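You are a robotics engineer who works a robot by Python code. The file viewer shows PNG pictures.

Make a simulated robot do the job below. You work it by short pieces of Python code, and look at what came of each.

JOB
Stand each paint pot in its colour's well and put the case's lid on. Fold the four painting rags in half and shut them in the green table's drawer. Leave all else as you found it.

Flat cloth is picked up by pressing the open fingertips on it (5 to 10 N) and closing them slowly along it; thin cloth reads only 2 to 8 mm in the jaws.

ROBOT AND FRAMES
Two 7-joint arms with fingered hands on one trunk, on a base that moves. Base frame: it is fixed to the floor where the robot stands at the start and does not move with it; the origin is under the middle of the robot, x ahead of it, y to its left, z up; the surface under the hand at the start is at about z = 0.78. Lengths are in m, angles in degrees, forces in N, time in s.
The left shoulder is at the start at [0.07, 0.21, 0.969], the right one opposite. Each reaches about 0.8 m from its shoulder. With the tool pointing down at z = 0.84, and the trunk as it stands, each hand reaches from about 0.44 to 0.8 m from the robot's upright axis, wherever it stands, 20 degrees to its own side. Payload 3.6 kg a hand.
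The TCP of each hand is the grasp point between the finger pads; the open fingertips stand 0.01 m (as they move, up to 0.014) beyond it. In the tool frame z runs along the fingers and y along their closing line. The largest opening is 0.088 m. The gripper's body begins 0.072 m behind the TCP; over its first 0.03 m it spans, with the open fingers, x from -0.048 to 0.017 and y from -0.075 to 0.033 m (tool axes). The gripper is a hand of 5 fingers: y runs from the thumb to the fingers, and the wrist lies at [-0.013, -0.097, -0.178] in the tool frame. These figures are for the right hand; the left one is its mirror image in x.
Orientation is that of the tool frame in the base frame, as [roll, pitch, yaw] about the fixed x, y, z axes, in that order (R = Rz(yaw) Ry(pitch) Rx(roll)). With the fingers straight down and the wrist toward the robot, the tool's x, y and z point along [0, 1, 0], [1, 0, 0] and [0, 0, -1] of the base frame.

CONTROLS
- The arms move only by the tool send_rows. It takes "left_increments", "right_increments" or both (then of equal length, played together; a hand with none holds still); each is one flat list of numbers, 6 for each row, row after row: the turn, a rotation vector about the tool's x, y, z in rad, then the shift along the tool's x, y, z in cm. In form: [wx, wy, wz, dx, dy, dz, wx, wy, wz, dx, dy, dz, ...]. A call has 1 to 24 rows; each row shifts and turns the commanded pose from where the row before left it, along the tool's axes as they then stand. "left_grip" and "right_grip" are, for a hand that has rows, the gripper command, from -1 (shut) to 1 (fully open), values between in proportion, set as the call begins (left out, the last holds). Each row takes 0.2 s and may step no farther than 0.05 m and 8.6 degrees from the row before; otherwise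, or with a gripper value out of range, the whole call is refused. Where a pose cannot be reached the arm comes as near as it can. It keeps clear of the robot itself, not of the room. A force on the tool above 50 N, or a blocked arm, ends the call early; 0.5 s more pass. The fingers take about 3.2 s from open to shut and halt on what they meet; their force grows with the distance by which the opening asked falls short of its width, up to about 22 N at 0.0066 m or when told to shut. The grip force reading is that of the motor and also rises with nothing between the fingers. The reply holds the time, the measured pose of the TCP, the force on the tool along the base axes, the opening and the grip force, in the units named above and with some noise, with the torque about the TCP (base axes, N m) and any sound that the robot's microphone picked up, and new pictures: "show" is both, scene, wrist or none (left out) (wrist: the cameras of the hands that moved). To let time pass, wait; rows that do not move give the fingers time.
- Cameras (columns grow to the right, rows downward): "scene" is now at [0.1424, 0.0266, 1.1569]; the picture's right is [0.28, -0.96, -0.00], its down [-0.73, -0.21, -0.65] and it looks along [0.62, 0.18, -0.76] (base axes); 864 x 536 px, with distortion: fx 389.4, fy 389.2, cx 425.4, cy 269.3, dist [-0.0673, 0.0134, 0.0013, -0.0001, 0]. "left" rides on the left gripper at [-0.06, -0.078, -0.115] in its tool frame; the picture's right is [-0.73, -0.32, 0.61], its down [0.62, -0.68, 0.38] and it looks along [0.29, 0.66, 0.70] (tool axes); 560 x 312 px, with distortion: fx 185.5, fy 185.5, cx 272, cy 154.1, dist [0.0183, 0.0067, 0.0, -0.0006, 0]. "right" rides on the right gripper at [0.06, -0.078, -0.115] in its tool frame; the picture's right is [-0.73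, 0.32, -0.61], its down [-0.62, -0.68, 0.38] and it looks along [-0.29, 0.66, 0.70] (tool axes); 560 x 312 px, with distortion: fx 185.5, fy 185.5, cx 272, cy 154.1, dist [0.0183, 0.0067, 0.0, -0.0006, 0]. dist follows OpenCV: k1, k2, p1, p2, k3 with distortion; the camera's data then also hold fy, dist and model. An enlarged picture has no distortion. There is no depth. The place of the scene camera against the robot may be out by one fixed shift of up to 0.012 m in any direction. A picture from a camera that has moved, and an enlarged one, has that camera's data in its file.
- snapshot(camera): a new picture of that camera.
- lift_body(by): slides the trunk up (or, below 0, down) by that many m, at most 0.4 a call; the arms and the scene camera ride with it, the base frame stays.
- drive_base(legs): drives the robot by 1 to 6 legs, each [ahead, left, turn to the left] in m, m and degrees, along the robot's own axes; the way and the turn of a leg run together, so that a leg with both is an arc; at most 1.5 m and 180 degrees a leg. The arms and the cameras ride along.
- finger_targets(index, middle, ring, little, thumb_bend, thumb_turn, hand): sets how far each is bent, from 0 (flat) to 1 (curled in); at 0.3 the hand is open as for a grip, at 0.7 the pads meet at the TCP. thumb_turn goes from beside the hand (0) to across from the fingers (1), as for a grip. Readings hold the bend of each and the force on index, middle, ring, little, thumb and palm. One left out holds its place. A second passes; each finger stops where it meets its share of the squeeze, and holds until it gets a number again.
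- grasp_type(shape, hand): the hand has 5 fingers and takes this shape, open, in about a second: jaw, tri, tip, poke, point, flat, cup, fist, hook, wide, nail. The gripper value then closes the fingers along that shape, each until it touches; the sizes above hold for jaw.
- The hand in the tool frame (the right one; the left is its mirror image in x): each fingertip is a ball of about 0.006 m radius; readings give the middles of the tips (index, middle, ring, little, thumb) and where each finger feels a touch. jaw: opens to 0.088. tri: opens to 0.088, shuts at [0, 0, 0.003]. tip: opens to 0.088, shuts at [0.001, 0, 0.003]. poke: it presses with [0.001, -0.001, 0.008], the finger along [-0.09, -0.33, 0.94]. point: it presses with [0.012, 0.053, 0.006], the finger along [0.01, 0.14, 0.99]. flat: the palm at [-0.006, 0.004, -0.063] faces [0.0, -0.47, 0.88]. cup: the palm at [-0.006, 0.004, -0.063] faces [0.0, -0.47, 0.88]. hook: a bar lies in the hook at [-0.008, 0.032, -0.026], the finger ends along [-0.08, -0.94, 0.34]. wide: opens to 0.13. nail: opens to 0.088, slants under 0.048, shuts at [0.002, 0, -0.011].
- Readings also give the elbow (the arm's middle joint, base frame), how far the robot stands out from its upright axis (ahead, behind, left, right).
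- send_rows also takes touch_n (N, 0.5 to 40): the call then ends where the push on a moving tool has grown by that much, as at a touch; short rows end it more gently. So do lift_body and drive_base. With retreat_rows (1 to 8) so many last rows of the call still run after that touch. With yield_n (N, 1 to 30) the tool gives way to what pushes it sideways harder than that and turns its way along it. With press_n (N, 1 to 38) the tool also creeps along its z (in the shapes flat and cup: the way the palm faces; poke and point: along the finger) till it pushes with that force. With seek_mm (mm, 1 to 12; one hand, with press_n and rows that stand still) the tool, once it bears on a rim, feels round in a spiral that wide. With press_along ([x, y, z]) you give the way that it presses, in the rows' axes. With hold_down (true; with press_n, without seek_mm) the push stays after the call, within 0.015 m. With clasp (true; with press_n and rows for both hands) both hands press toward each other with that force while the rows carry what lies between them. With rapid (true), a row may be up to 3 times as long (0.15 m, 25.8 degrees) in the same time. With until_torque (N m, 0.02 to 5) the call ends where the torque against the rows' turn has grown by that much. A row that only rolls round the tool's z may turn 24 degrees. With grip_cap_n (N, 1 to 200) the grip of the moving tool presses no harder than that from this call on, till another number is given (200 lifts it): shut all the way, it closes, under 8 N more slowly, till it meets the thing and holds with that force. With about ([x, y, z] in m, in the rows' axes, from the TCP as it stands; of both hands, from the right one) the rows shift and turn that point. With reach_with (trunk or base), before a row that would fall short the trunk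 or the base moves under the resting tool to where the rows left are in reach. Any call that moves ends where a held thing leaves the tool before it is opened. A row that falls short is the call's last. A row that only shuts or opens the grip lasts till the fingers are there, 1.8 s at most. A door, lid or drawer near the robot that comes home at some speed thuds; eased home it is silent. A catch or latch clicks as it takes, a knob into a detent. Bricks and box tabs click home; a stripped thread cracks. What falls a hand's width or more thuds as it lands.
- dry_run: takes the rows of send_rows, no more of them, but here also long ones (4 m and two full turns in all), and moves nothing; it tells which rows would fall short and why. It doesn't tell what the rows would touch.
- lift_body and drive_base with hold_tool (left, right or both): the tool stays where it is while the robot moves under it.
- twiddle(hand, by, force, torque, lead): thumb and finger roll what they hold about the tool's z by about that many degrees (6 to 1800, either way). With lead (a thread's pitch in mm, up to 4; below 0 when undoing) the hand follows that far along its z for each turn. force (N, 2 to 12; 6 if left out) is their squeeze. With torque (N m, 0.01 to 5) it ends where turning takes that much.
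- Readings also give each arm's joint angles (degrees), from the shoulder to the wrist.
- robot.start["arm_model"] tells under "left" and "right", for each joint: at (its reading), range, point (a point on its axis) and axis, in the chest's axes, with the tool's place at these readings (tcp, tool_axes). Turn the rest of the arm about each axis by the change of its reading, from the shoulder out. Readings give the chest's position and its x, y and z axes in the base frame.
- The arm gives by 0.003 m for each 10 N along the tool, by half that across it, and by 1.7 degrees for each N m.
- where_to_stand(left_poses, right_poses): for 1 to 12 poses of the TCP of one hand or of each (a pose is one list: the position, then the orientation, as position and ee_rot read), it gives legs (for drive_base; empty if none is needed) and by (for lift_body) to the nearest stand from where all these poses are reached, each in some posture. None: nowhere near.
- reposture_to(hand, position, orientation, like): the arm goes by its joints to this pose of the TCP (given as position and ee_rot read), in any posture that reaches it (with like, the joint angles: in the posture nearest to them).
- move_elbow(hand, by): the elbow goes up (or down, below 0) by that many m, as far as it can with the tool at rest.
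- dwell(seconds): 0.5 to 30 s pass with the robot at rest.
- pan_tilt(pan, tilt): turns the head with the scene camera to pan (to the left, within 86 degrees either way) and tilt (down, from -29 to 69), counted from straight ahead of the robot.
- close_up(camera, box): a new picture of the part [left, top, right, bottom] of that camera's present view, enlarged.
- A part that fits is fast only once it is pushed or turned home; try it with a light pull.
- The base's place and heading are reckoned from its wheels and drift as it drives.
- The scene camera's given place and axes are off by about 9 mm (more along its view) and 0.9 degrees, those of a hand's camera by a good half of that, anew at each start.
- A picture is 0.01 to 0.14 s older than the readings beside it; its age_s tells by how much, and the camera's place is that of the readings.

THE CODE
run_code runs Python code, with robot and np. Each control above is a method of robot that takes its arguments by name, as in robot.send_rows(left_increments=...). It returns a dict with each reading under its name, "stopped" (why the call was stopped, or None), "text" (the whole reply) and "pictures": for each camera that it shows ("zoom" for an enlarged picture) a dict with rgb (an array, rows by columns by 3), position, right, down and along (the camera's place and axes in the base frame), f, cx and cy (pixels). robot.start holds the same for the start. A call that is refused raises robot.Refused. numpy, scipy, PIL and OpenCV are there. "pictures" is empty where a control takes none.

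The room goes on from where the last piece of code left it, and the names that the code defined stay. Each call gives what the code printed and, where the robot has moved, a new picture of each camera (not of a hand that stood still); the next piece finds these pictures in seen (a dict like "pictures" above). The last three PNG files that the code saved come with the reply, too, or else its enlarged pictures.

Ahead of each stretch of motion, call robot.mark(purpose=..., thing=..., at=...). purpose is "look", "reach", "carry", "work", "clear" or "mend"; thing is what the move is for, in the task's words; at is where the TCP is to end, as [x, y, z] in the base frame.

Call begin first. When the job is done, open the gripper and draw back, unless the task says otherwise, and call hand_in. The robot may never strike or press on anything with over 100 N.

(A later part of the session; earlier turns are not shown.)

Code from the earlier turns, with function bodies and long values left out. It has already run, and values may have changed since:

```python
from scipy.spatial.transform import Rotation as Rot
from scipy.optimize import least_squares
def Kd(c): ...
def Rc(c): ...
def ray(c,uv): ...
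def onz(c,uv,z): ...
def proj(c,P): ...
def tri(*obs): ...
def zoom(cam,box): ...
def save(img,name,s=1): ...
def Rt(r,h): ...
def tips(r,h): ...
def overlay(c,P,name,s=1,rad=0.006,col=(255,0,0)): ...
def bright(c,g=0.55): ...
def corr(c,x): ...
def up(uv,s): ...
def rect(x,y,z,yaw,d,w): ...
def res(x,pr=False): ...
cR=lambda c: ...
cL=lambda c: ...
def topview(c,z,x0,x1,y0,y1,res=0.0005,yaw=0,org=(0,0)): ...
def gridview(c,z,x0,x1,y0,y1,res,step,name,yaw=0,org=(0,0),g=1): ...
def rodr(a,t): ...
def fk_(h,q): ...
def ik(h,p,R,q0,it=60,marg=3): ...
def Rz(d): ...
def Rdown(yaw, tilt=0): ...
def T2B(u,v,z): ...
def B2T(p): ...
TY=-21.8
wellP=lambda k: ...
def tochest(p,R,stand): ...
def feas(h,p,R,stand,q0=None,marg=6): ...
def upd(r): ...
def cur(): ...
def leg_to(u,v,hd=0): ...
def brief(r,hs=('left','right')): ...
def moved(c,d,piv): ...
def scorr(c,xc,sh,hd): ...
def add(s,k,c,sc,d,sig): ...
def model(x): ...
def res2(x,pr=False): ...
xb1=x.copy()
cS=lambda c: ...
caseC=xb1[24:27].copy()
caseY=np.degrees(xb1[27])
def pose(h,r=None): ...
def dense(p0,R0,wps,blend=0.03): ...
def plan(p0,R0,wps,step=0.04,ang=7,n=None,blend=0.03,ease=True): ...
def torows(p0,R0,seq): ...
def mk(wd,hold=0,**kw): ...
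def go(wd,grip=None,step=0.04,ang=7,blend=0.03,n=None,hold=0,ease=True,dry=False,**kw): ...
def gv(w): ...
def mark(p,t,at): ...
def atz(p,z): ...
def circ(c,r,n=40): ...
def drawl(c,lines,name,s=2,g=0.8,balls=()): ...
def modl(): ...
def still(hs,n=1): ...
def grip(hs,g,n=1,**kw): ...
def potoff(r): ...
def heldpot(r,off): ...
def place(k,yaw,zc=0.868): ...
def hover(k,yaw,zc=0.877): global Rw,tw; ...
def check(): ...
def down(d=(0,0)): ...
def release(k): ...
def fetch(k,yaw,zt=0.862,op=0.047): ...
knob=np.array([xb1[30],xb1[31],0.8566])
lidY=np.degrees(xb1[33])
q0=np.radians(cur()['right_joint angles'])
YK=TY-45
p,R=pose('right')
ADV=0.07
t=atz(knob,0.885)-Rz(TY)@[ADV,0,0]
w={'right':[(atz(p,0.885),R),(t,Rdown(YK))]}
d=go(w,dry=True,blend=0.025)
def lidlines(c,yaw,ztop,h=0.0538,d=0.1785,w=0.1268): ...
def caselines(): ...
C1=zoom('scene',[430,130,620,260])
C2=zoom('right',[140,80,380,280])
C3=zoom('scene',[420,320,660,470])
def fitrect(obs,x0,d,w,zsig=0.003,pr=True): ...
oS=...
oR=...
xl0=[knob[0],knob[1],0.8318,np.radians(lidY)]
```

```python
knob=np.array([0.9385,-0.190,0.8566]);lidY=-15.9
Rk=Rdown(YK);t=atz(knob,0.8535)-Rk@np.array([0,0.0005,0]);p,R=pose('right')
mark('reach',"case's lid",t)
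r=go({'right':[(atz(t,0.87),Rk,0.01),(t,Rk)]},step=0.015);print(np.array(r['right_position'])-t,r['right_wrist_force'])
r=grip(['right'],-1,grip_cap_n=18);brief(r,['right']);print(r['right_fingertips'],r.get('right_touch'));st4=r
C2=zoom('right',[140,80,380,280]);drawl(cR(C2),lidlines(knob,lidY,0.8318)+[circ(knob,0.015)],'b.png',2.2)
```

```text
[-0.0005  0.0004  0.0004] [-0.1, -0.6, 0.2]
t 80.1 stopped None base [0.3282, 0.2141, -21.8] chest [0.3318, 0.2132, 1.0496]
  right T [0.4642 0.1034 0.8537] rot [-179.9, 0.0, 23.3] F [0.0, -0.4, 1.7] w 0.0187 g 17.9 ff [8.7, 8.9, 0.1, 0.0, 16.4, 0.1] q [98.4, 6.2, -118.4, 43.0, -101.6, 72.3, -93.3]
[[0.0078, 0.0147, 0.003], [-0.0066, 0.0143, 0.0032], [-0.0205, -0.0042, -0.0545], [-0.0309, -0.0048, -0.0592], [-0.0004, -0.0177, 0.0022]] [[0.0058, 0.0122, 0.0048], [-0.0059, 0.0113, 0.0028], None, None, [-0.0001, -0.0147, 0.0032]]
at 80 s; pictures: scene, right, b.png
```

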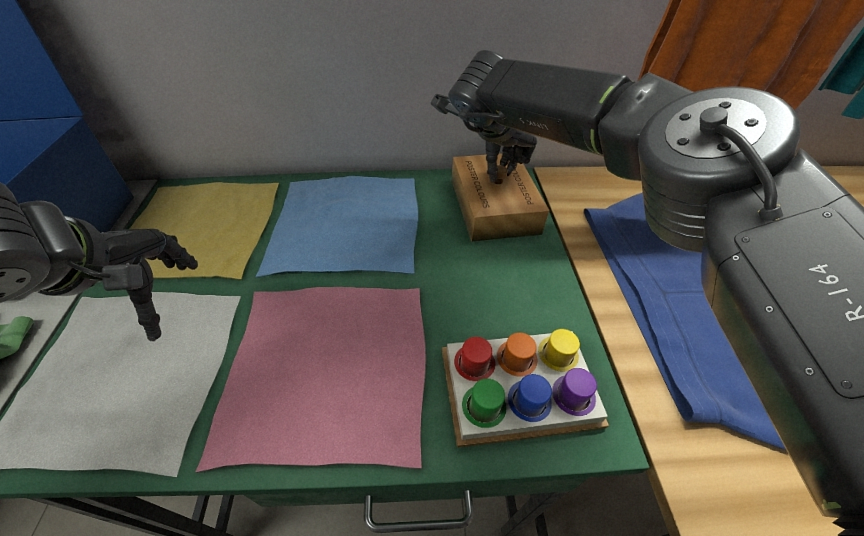

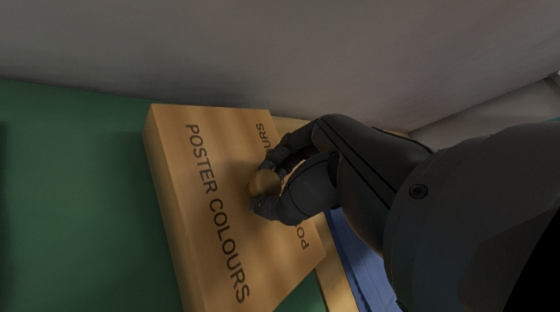

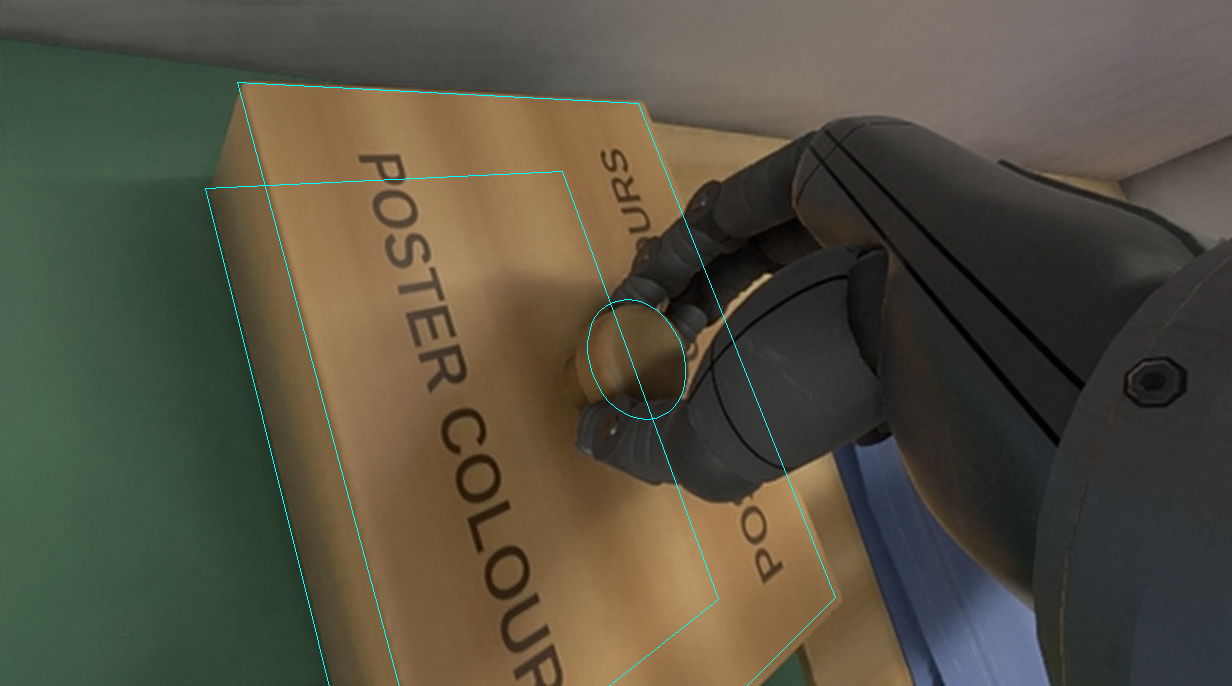

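```python
p,R=pose('right');YL=YK+(caseY-lidY)+90;BACK=0.11;print(YL-TY)
cc=caseC+Rz(TY)@[-0.002,0,0];t=atz(cc,0.922)+Rz(TY)@[BACK,0,0]
mark('carry',"case's lid",atz(cc,0.862))
w={'right':[(atz(p,0.885),R),(atz(p*0.5+t*0.5,0.922),Rdown((YK+YL)/2),0.05),(t,Rdown(YL))]}
d=go(w,dry=True,blend=0.02,step=0.025,ang=6.5);print(d);assert d.startswith('every row')
r=go(w,blend=0.02,step=0.025,ang=6.5);brief(r,['right'])
assert r['right_grip_width']>0.012
upd(robot.drive_base(legs=[[-BACK,0,0]]));brief(cur(),['right']);st5=cur()
def lidnow(r=None):
    p,R=pose('right',r);p4,R4=pose('right',st4)
    return [(L-p4)@R4@R.T+p for L in lidlines(knob,lidY,0.8318)]
D1=zoom('scene',[400,200,640,370]);drawl(cS(D1),lidnow()+caselines(),'a.png',1.5)
D2=robot.snapshot(camera='right')['pictures']['right'];drawl(cR(D2),lidnow()+caselines(),'b.png',2.2)
```

```text
43.33338945775368
every row is in reach
right fingertips at the last pose, as now bent (base frame): [[0.727, -0.062, 0.918], [0.732, -0.076, 0.918], [0.72, -0.096, 0.975], [0.723, -0.105, 0.98], [0.7, -0.081, 0.919]]
t 84.6 stopped None base [0.3282, 0.2141, -21.8] chest [0.3311, 0.2125, 1.0487]
  right T [0.2161 0.1278 0.9214] rot [-179.7, 0.0, 111.4] F [0.1, -0.6, -1.9] w 0.0178 g 17.9 ff [9.6, 8.1, 0.1, 0.1, 16.6, 0.0] q [119.8, 54.4, -114.6, 122.9, -92.1, 47.4, -152.2]
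t 86.2 stopped None base [0.2321, 0.2483, -21.7] chest [0.2332, 0.2521, 1.0487]
  right T [0.1104 0.128  0.9221] rot [-179.8, 0.1, 111.3] F [0.1, -0.1, -2.0] w 0.0178 g 18.2 ff [9.5, 8.1, 0.0, 0.0, 16.5, 0.0] q [119.8, 54.4, -114.5, 122.9, -92.2, 47.4, -152.1]
at 86 s; pictures: scene, right, left, a.png, b.png
```

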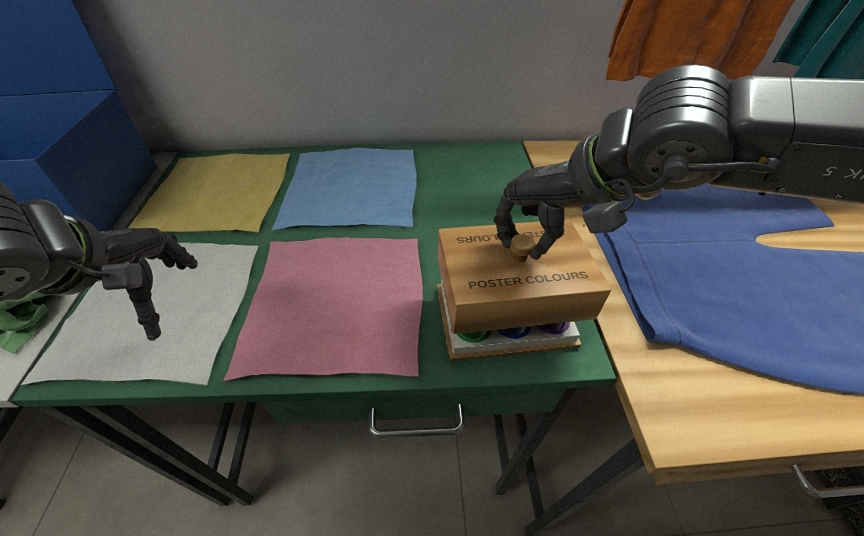

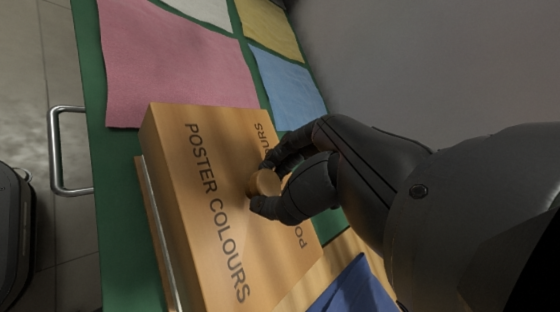

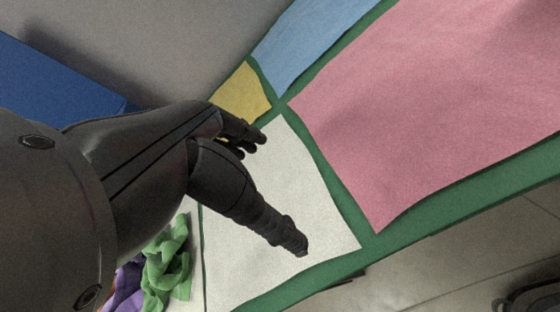

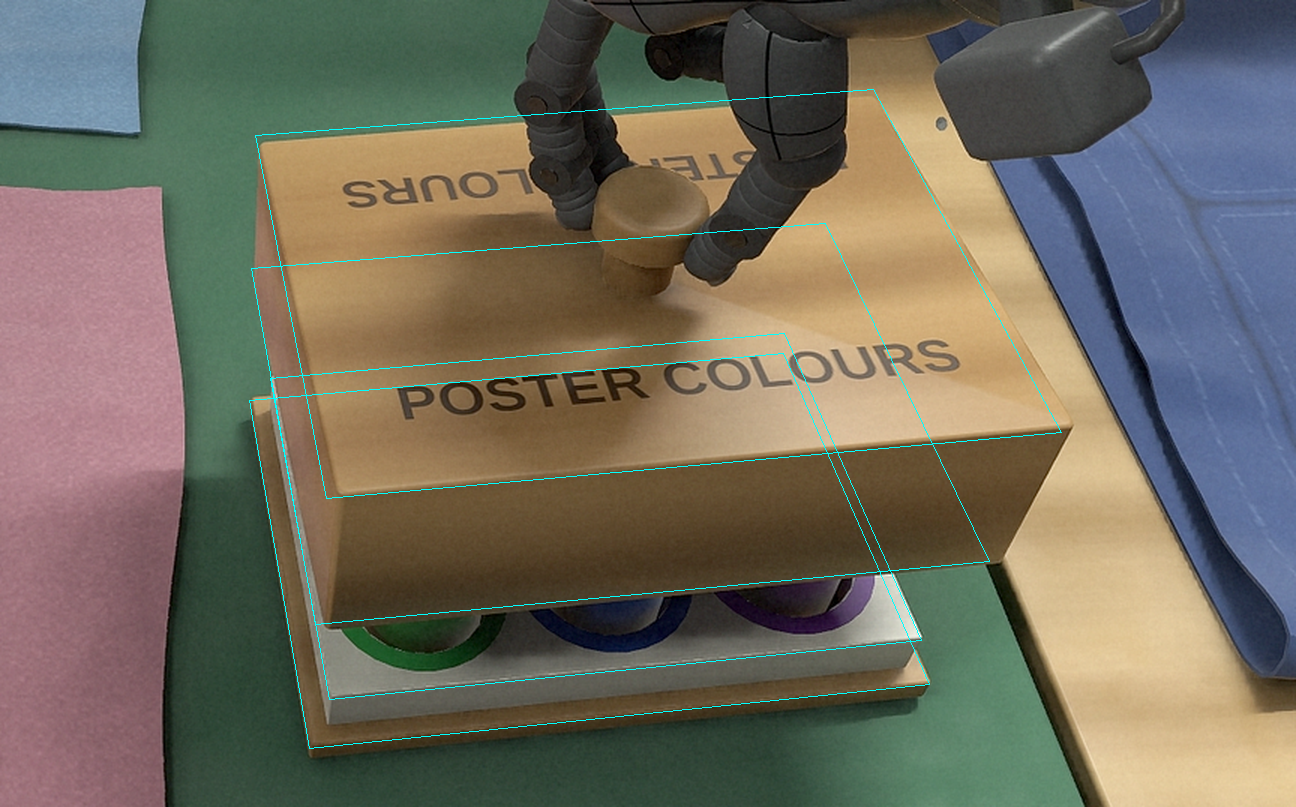

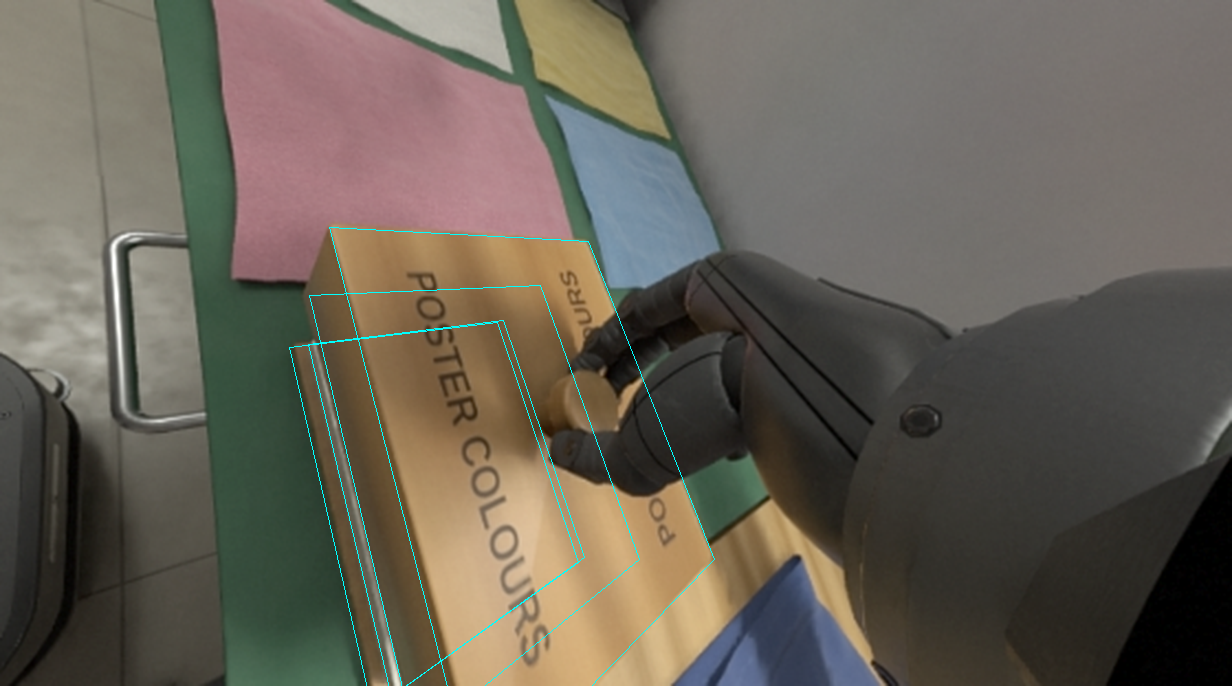

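```python
brief(cur(),['right'])
E1=zoom('scene',[425,215,625,365]);save(bright(E1,0.8)['rgb'],'a.png',1.6)
E2=zoom('right',[110,85,350,312]);save(bright(E2,0.8)['rgb'],'b.png',2.6)
```

```text
t 86.2 stopped None base [0.2321, 0.2483, -21.7] chest [0.2332, 0.2521, 1.0487]
  right T [0.1104 0.128  0.9221] rot [-179.8, 0.1, 111.3] F [0.1, -0.1, -2.0] w 0.0178 g 18.2 ff [9.5, 8.1, 0.0, 0.0, 16.5, 0.0] q [119.8, 54.4, -114.5, 122.9, -92.2, 47.4, -152.1]
at 86 s; pictures: a.png, b.png
```

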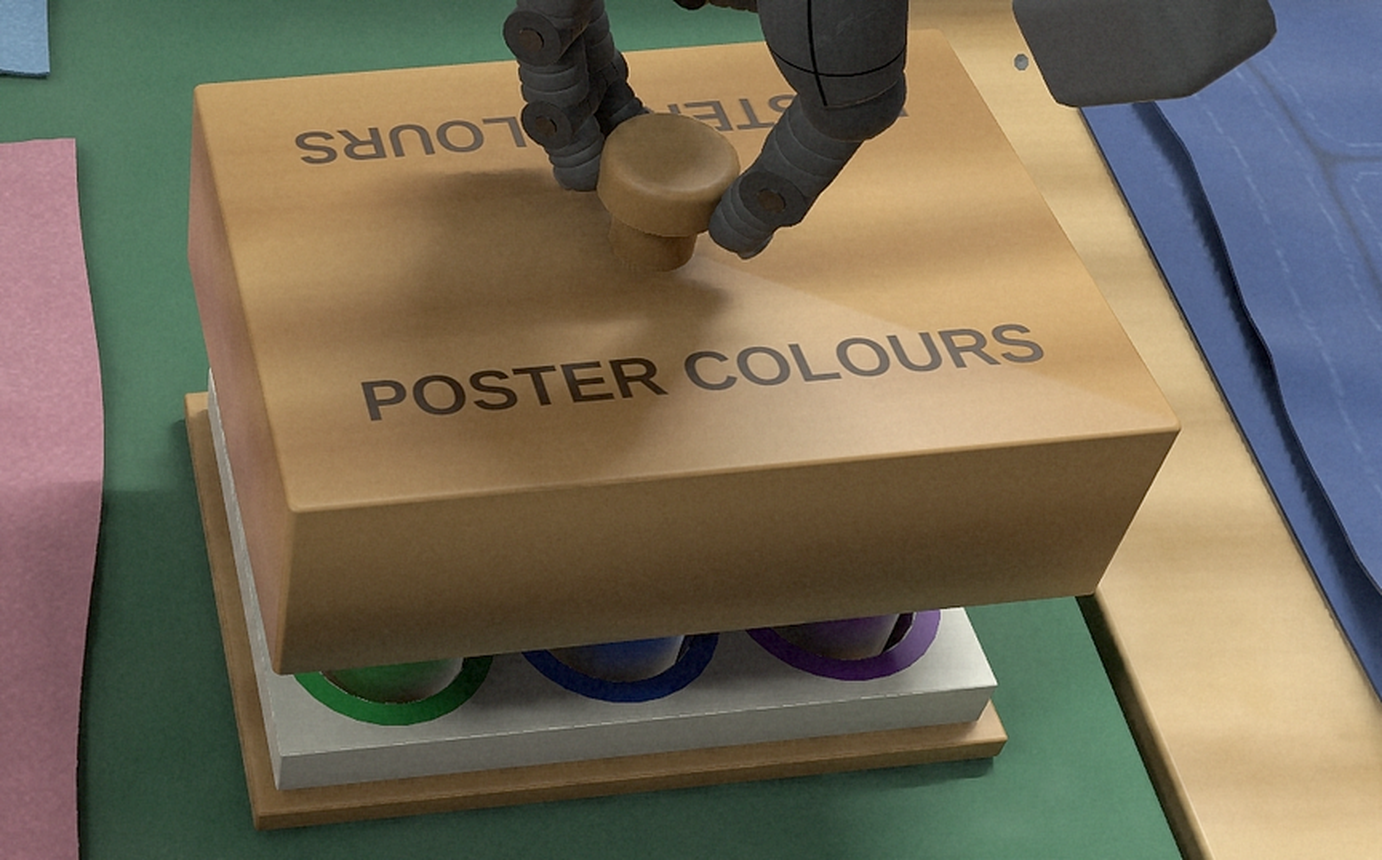

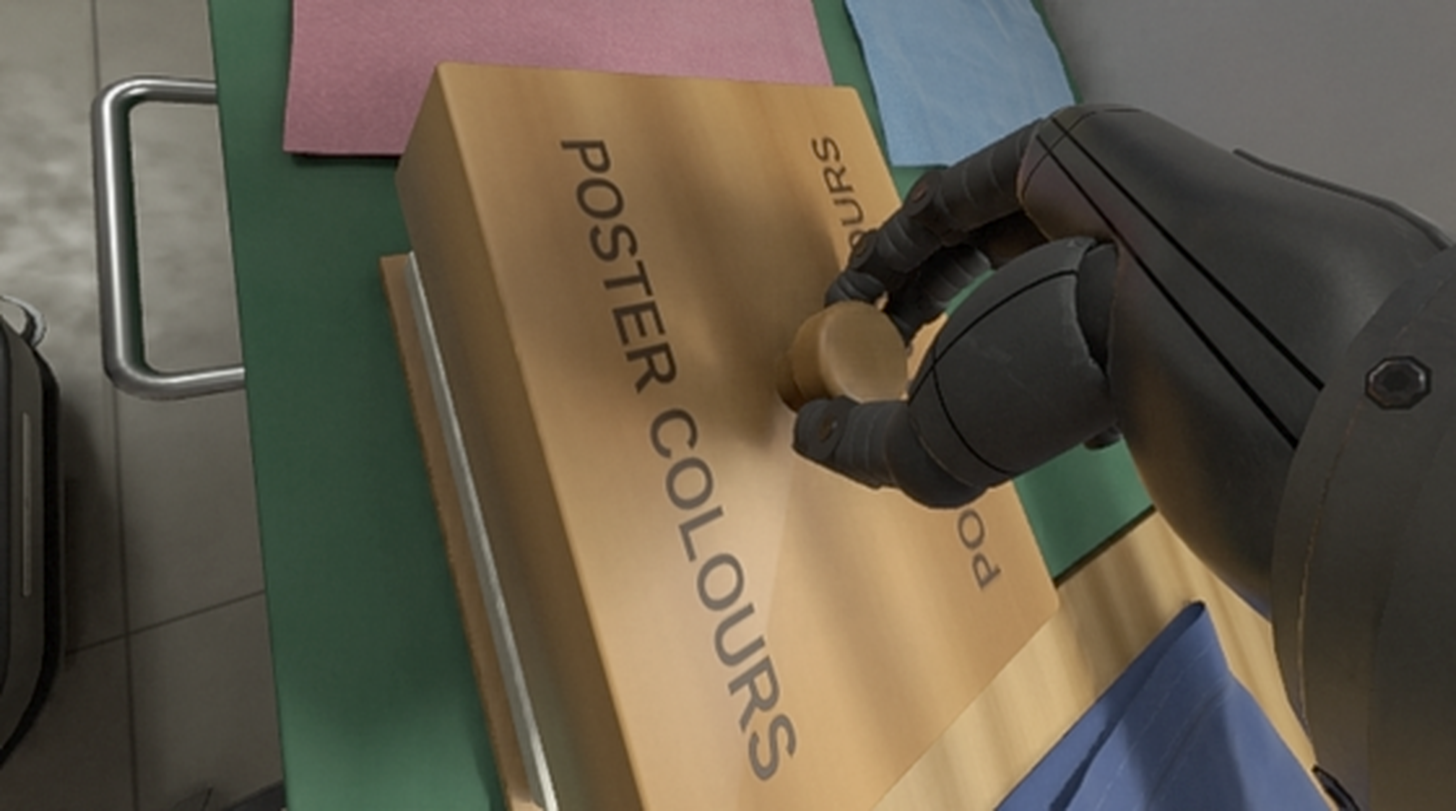

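```python
SG={'FL':(-1,1),'BL':(1,1),'BR':(1,-1),'FR':(-1,-1)}
def lidpt(x,k,lev):
    R=Rz(caseY)@Rot.from_rotvec(x[3:6]).as_matrix();d,w,h=x[6:9]
    q=np.array([0,0,0.0248]) if k=='C' else np.array([SG[k][0]*d/2,SG[k][1]*w/2,-h*lev])
    return x[:3]+R@q
def fitlid(obs,x0):
    def f(x):
        r=list((x[6:9]-[0.1268,0.1790,0.0538])/0.0005)+[(x[2]-x0[2])/0.0015]
        for c,k,lev,uv,sig in obs: r.extend((proj(c,lidpt(x,k,lev))[0]-uv)/sig)
        return np.array(r)
    s=least_squares(f,x0);x=s.x;print('lid',x[:3],'rot',np.degrees(x[3:6]),x[6:],'bottom ctr',(lidpt(x,'FL',1)+lidpt(x,'BR',1))/2,'res',s.fun.round(1));return x
def fitcase(obs):
    def f(x):
        a=rect(x[0],x[1],0.803+x[3],x[2],0.1166,0.1685);b=rect(x[0],x[1],0.7865+x[3],x[2],0.127,0.1795);r=[x[3]/0.0007]
        for c,t,k,uv,sig in obs: r.extend((proj(c,(a if t=='i' else b)[k])[0]-uv)/sig)
        return np.array(r)
    s=least_squares(f,[caseC[0],caseC[1],np.radians(caseY),0]);print('case',s.x[:2],np.degrees(s.x[2]),s.x[3],'res',s.fun.round(1));return s.x
oS=[(cS(E1),k,l,up(uv,1.6),1.3) for k,l,uv in [('BL',0,(194,85)),('BR',0,(941,28)),('FL',0,(292,512)),('FR',0,(1181,427)),('FL',1,(276,674)),('FR',1,(1096,595)),('BL',1,(189,250)),('C',0,(671,157))]]
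oR=[(cR(E2),k,l,up(uv,2.6),1.5) for k,l,uv in [('FL',0,(440,63)),('BL',0,(853,87)),('BR',0,(1059,606)),('FL',1,(395,176)),('C',0,(860,356))]]
p,R=pose('right');x0=np.r_[p[:2],p[2]-0.0219,0,0,0,0.1268,0.179,0.0538]
xa=fitlid(oS,x0);xb=fitlid(oR,x0);xc=fitlid(oS+oR,x0)
cO=[(cS(E1),t,k,up(uv,1.6),1.3) for t,k,uv in [('i','FL',(279,756)),('i','FR',(998,684)),('b','FL',(255,817)),('b','FR',(1006,738)),('b','BL',(186,394))]]
ca=fitcase(cO);cb=fitcase(cO+[(cR(E2),'b','FL',up((381,257),2.6),1.5),(cR(E2),'i','FL',up((411,252),2.6),1.5)]);print(p,caseC,caseY)
```

```text
lid [ 0.6172 -0.0362  0.9001] rot [0.3457 2.0064 0.352 ] [0.1269 0.1789 0.0538] bottom ctr [ 0.6155 -0.0353  0.8463] res [ 0.3 -0.2  0.  -0.1  0.6 -0.2 -0.5 -0.  -0.7 -0.1  0.8  0.7 -0.3  0.1 -0.5 -1.1  0.1  0.7  0.5 -0. ]
lid [ 0.6184 -0.0344  0.9   ] rot [0.2384 1.7878 0.1999] [0.1267 0.179  0.0538] bottom ctr [ 0.6168 -0.0337  0.8461] res [-0.2  0.1  0.1 -0.2 -0.7 -0.   0.2  0.6 -0.1 -0.2  0.4 -0.2  0.5 -0.1]
lid [ 0.6168 -0.0356  0.9008] rot [0.3539 2.088  0.3262] [0.1267 0.1786 0.0537] bottom ctr [ 0.615  -0.0347  0.8472] res [-0.1 -0.7 -0.2  0.4  0.2 -0.3 -0.7 -0.1 -1.2 -0.5  0.7  0.5 -0.8 -0.  -0.6 -1.1 -0.2  0.6  0.2 -0.4 -1.7  1.   0.2  1.4  0.2  1.3 -0.9  0.8  0.9  1.7]
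case [ 0.6169 -0.0358] -17.647510015451044 7.956796705676592e-05 res [ 0.1  0.5 -0.  -0.5  0.3  0.6 -0.9  0.4  0.5 -1.1  0.1]
case [ 0.617  -0.0358] -17.711910060659925 0.00018368928070993342 res [ 0.3  0.2 -0.3 -0.7  0.4  0.3 -1.2  0.3  0.6 -1.1 -0.2 -0.7  1.3 -0.9  1.3]
[ 0.6178 -0.0356  0.9221] [ 0.616  -0.0351  0.803 ] -17.566610542246323
at 86 s; pictures: none, as the robot has not moved
```

```python
def lidtarget(x,cxy,cyaw,zb):
    p,R=pose('right');Rl=Rz(caseY)@Rot.from_rotvec(x[3:6]).as_matrix();b=x[:3]+Rl@[0,0,-x[8]]
    Q=Rz(cyaw)@Rl.T;return np.array([cxy[0],cxy[1],zb])+Q@(p-b),Q@R
tL,RL=lidtarget(xa,ca[:2],np.degrees(ca[2]),0.807);print(tL)
mark('carry',"case's lid",atz(tL,0.862))
r=go({'right':[(atz(tL,0.905),RL,0.008),(tL,RL)]},step=0.012,ang=1.5);brief(r,['right']);print(np.array(r['right_position'])-tL)
E3=zoom('scene',[425,235,625,385]);save(bright(E3,0.8)['rgb'],'a.png',1.6)
E4=zoom('right',[110,85,350,312]);save(bright(E4,0.8)['rgb'],'b.png',2.6)
```

```text
[ 0.6168 -0.0349  0.8828]
t 87.8 stopped None base [0.2319, 0.2484, -21.7] chest [0.2341, 0.2517, 1.0487]
  right T [0.1097 0.1281 0.8822] rot [178.9, 1.5, 111.0] F [-0.8, 0.1, -1.2] w 0.0178 g 18.3 ff [9.6, 7.9, 0.0, 0.0, 16.5, 0.1] q [115.0, 54.8, -116.9, 125.6, -104.4, 43.9, -145.4]
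[ 0.0004 -0.0003 -0.0006]
at 88 s; pictures: scene, right, a.png, b.png
```

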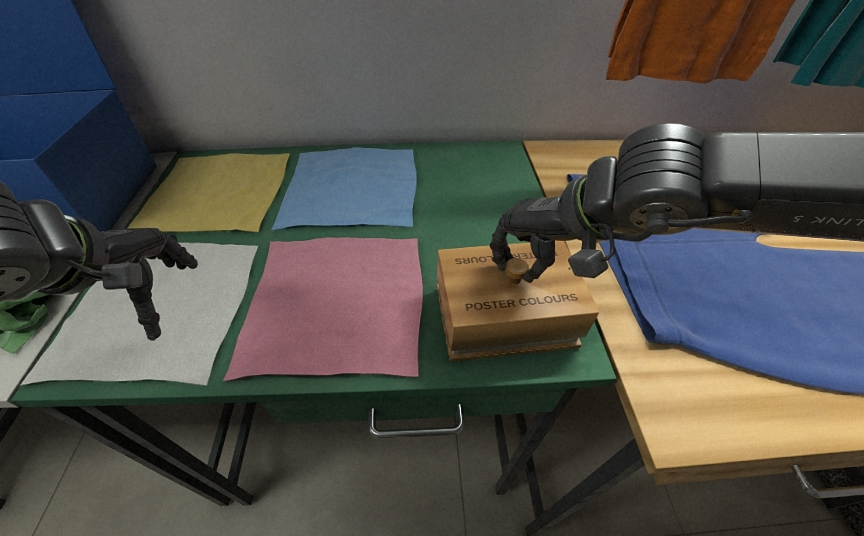

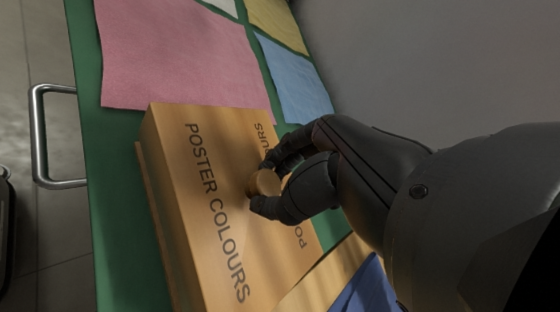

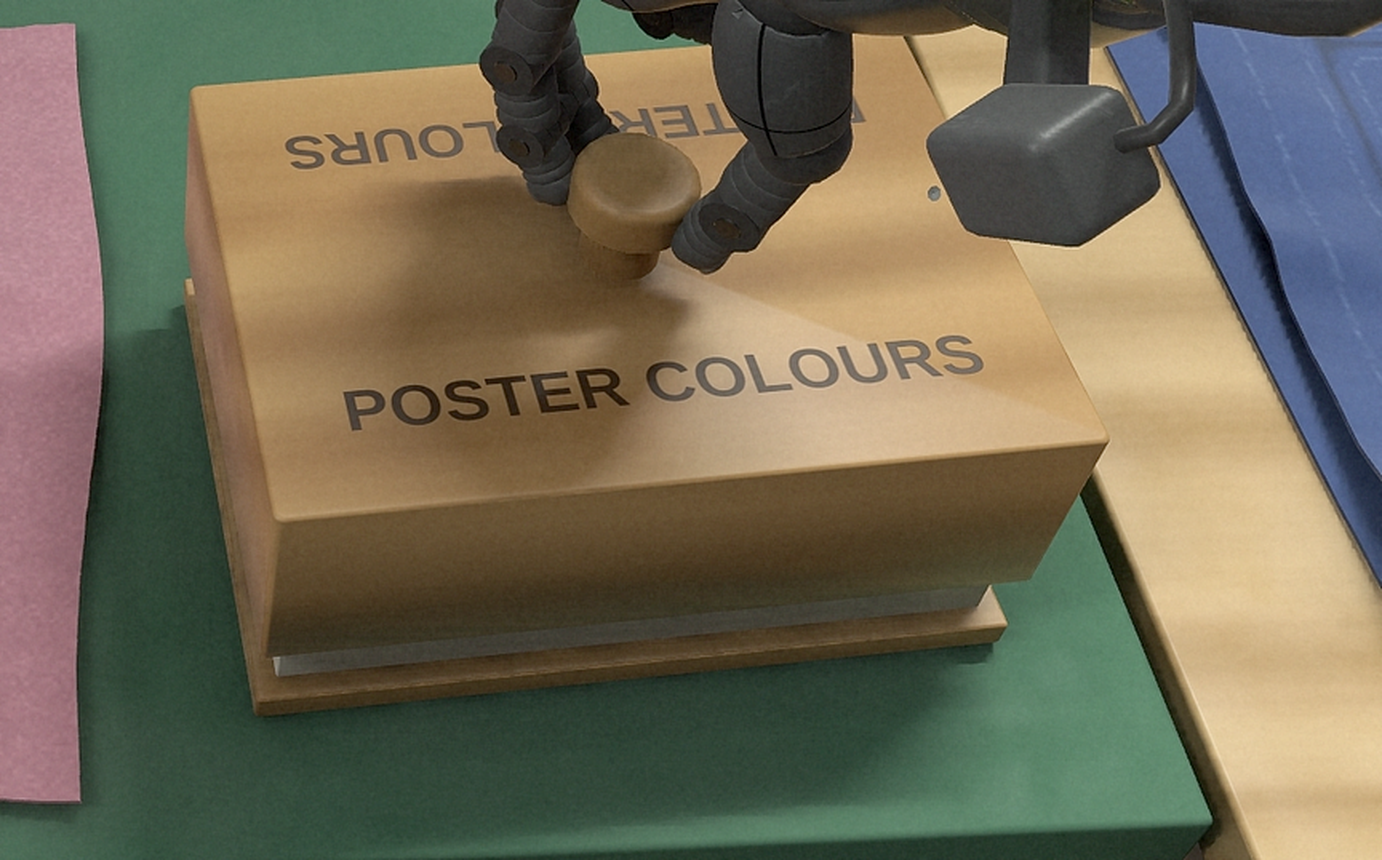

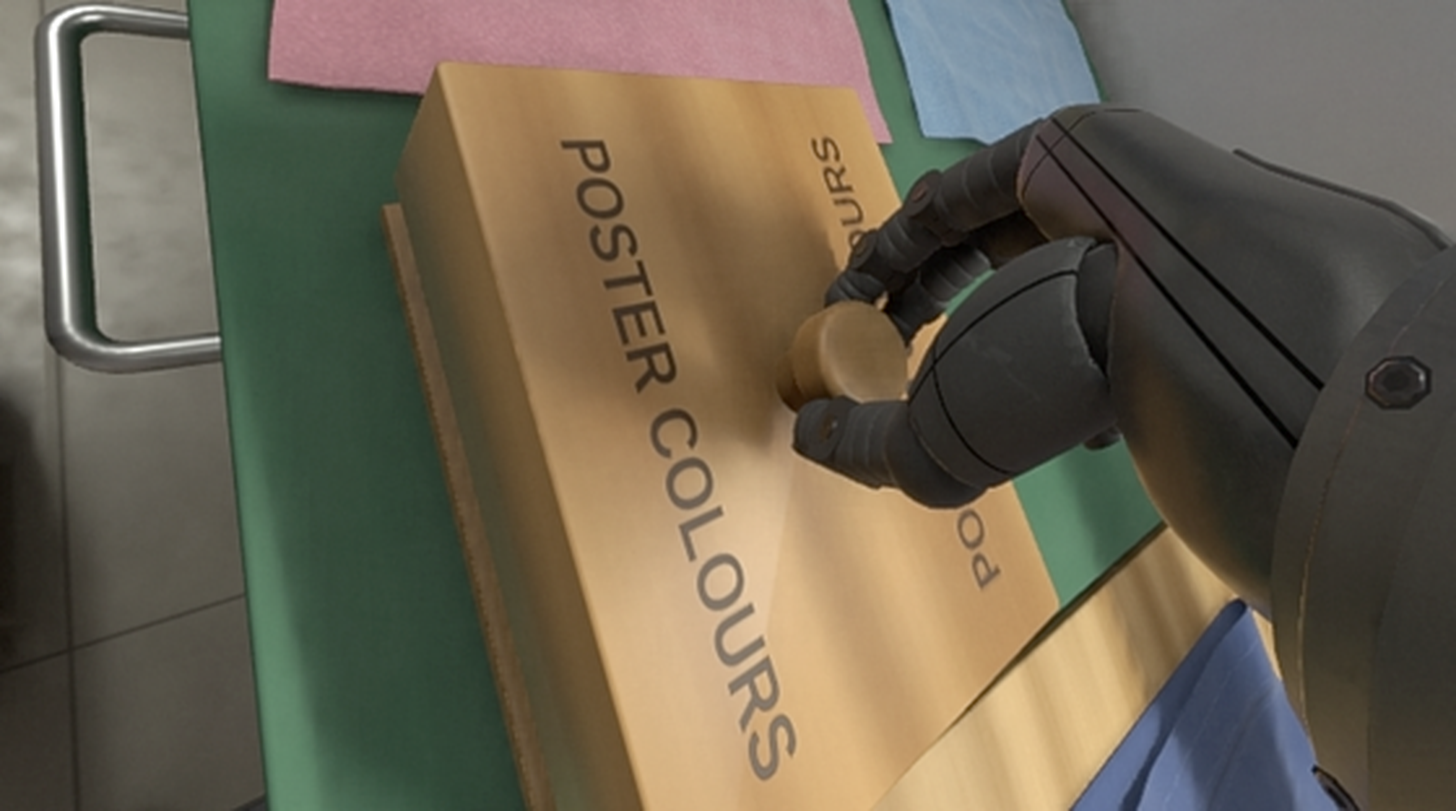

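```python
oS=[(cS(E3),k,l,up(uv,1.6),1.3) for k,l,uv in [('BL',0,(191,88)),('FL',0,(277,522)),('FR',0,(1109,440)),('FL',1,(267,657)),('FR',1,(1030,579)),('BL',1,(186,238)),('C',0,(637,177))]]
p,R=pose('right');x0=np.r_[p[:2],p[2]-0.0219,0,0,0,0.1268,0.179,0.0538]
xa2=fitlid(oS,x0)
ca2=fitcase([(cS(E3),t,k,up(uv,1.6),1.3) for t,k,uv in [('b','FL',(254,703)),('b','FR',(1006,625)),('b','BL',(185,280))]])
bc=(lidpt(xa2,'FL',1)+lidpt(xa2,'BR',1))/2;d=np.r_[ca2[:2]-bc[:2],0];print('miss',d)
assert np.linalg.norm(d)<0.002
t=p+d*0.7
r=go({'right':[(atz(t,p[2]-0.002),R,0),(atz(t,p[2]-0.024),R)]},step=0.004,touch_n=5);brief(r,['right']);print(np.array(r['right_position'])-t,r['text'].splitlines()[-3:])
E5=zoom('scene',[425,235,625,385]);save(bright(E5,0.8)['rgb'],'a.png',1.6)
```

```text
lid [ 0.6175 -0.0364  0.8593] rot [0.1706 0.5611 0.2576] [0.1268 0.1786 0.054 ] bottom ctr [ 0.6171 -0.0361  0.8053] res [ 0.1 -0.7  0.4 -0.7  0.2  0.8  0.4 -0.4  0.3 -0.4 -1.3  0.5  0.3 -0.2 -0.1 -0.9  0.1  0.4]
case [ 0.6168 -0.0358] -17.703922335002403 -3.169915603455102e-05 res [-0.   0.6 -0.6  0.1  0.6 -0.8  0.1]
miss [-0.0003  0.0003  0.    ]
STOPPED stopped in row 8 (right hand): the force on the tool changed by as much as was asked; the commanded pose now lies on the row's line, as far along as the tool got
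t 90.0 stopped stopped in row 8 (right hand): the force on the tool changed by as much as was asked; the commanded pose now lies on the row's line, as far along as the tool got base [0.2319, 0.2484, -21.7] chest [0.234, 0.2518, 1.0486]
  right T [0.1098 0.129  0.8641] rot [178.9, 1.5, 111.0] F [0.1, -0.6, 1.0] w 0.0178 g 17.7 ff [9.7, 8.7, 0.0, 0.0, 17.0, 0.1] q [112.2, 54.6, -117.4, 125.6, -108.4, 42.7, -143.4]
[ 0.0006  0.0006 -0.0181] ['chest axes: [[0.9269, -0.3752, -0.0022], [0.3752, 0.9269, -0.0004], [0.0022, -0.0004, 1.0]]', 'head pan, tilt: [-2.9, 47.0]', "stopped in row 8 (right hand): the force on the tool changed by as much as was asked; the commanded pose now lies on the row's line, as far along as the tool got"]
at 90 s; pictures: scene, right, a.png
```

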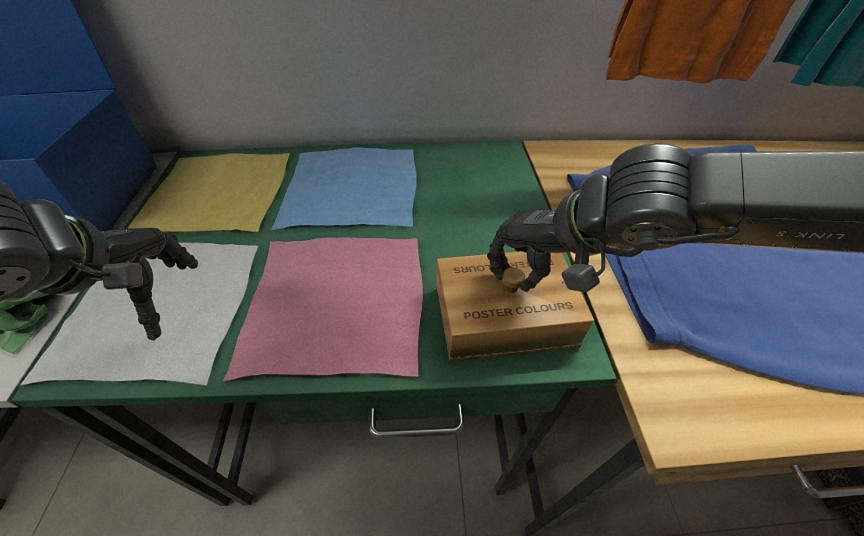

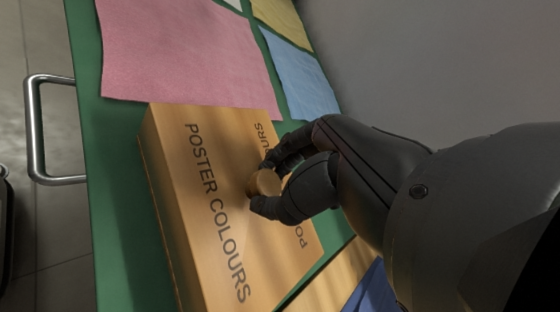

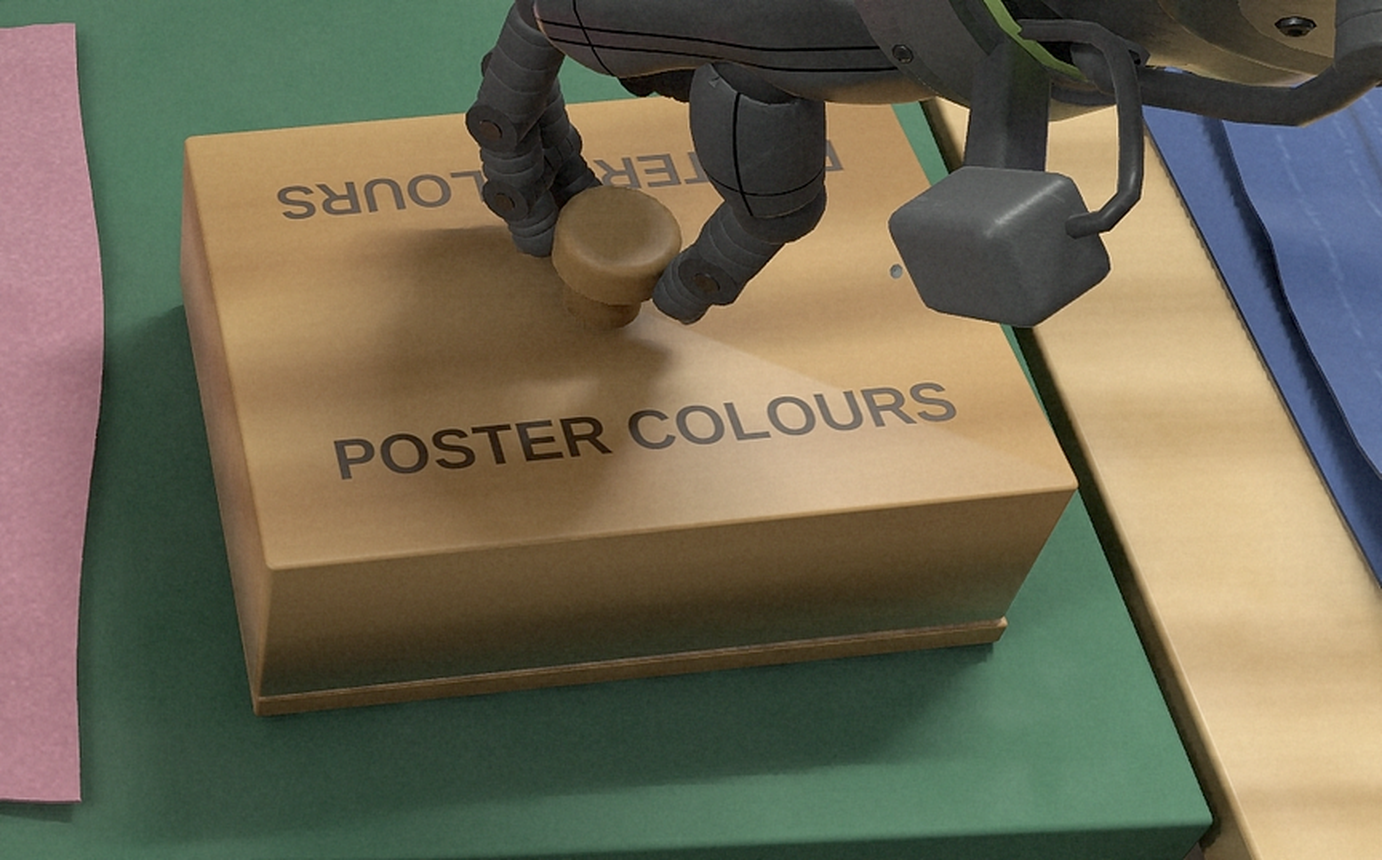

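```python
p,R=pose('right');mark('work',"case's lid",atz(p,0.862))
r=upd(robot.send_rows(**still(['right'],4),press_n=10));brief(r,['right']);print(r['text'].splitlines()[-2:])
mark('clear',"case's lid",atz(p,0.90))
r=grip(['right'],gv(0.05));brief(r,['right'])
E5=zoom('scene',[425,235,625,385]);save(bright(E5,0.8)['rgb'],'a.png',1.6)
F1=zoom('scene',[240,370,600,470]);save(bright(F1,0.6)['rgb'],'b.png',1.6)
F2=zoom('right',[0,50,140,210]);save(bright(F2,0.8)['rgb'],'c.png',2)
```

```text
t 91.0 stopped None base [0.2319, 0.2484, -21.7] chest [0.2333, 0.2524, 1.0488]
  right T [0.1093 0.1287 0.8635] rot [178.8, 1.5, 111.0] F [-0.1, -0.5, 7.5] w 0.0181 g 17.7 ff [10.4, 8.0, 0.1, 0.0, 18.2, 0.1] q [112.0, 54.7, -117.4, 125.6, -108.7, 42.6, -143.5]
['chest axes: [[0.9269, -0.3752, -0.0013], [0.3752, 0.9269, -0.0006], [0.0015, 0.0001, 1.0]]', 'head pan, tilt: [-2.9, 47.0]']
t 94.2 stopped None base [0.2319, 0.2484, -21.7] chest [0.2339, 0.2519, 1.0487]
  right T [0.1091 0.1279 0.8638] rot [178.9, 1.5, 111.0] F [-0.2, -0.7, -0.4] w 0.0493 g 0.0 ff [0.0, 0.0, 0.1, 0.1, 0.0, 0.1] q [112.1, 54.8, -117.3, 125.7, -108.5, 42.8, -143.6]
at 94 s; pictures: scene, right, a.png, b.png, c.png
```

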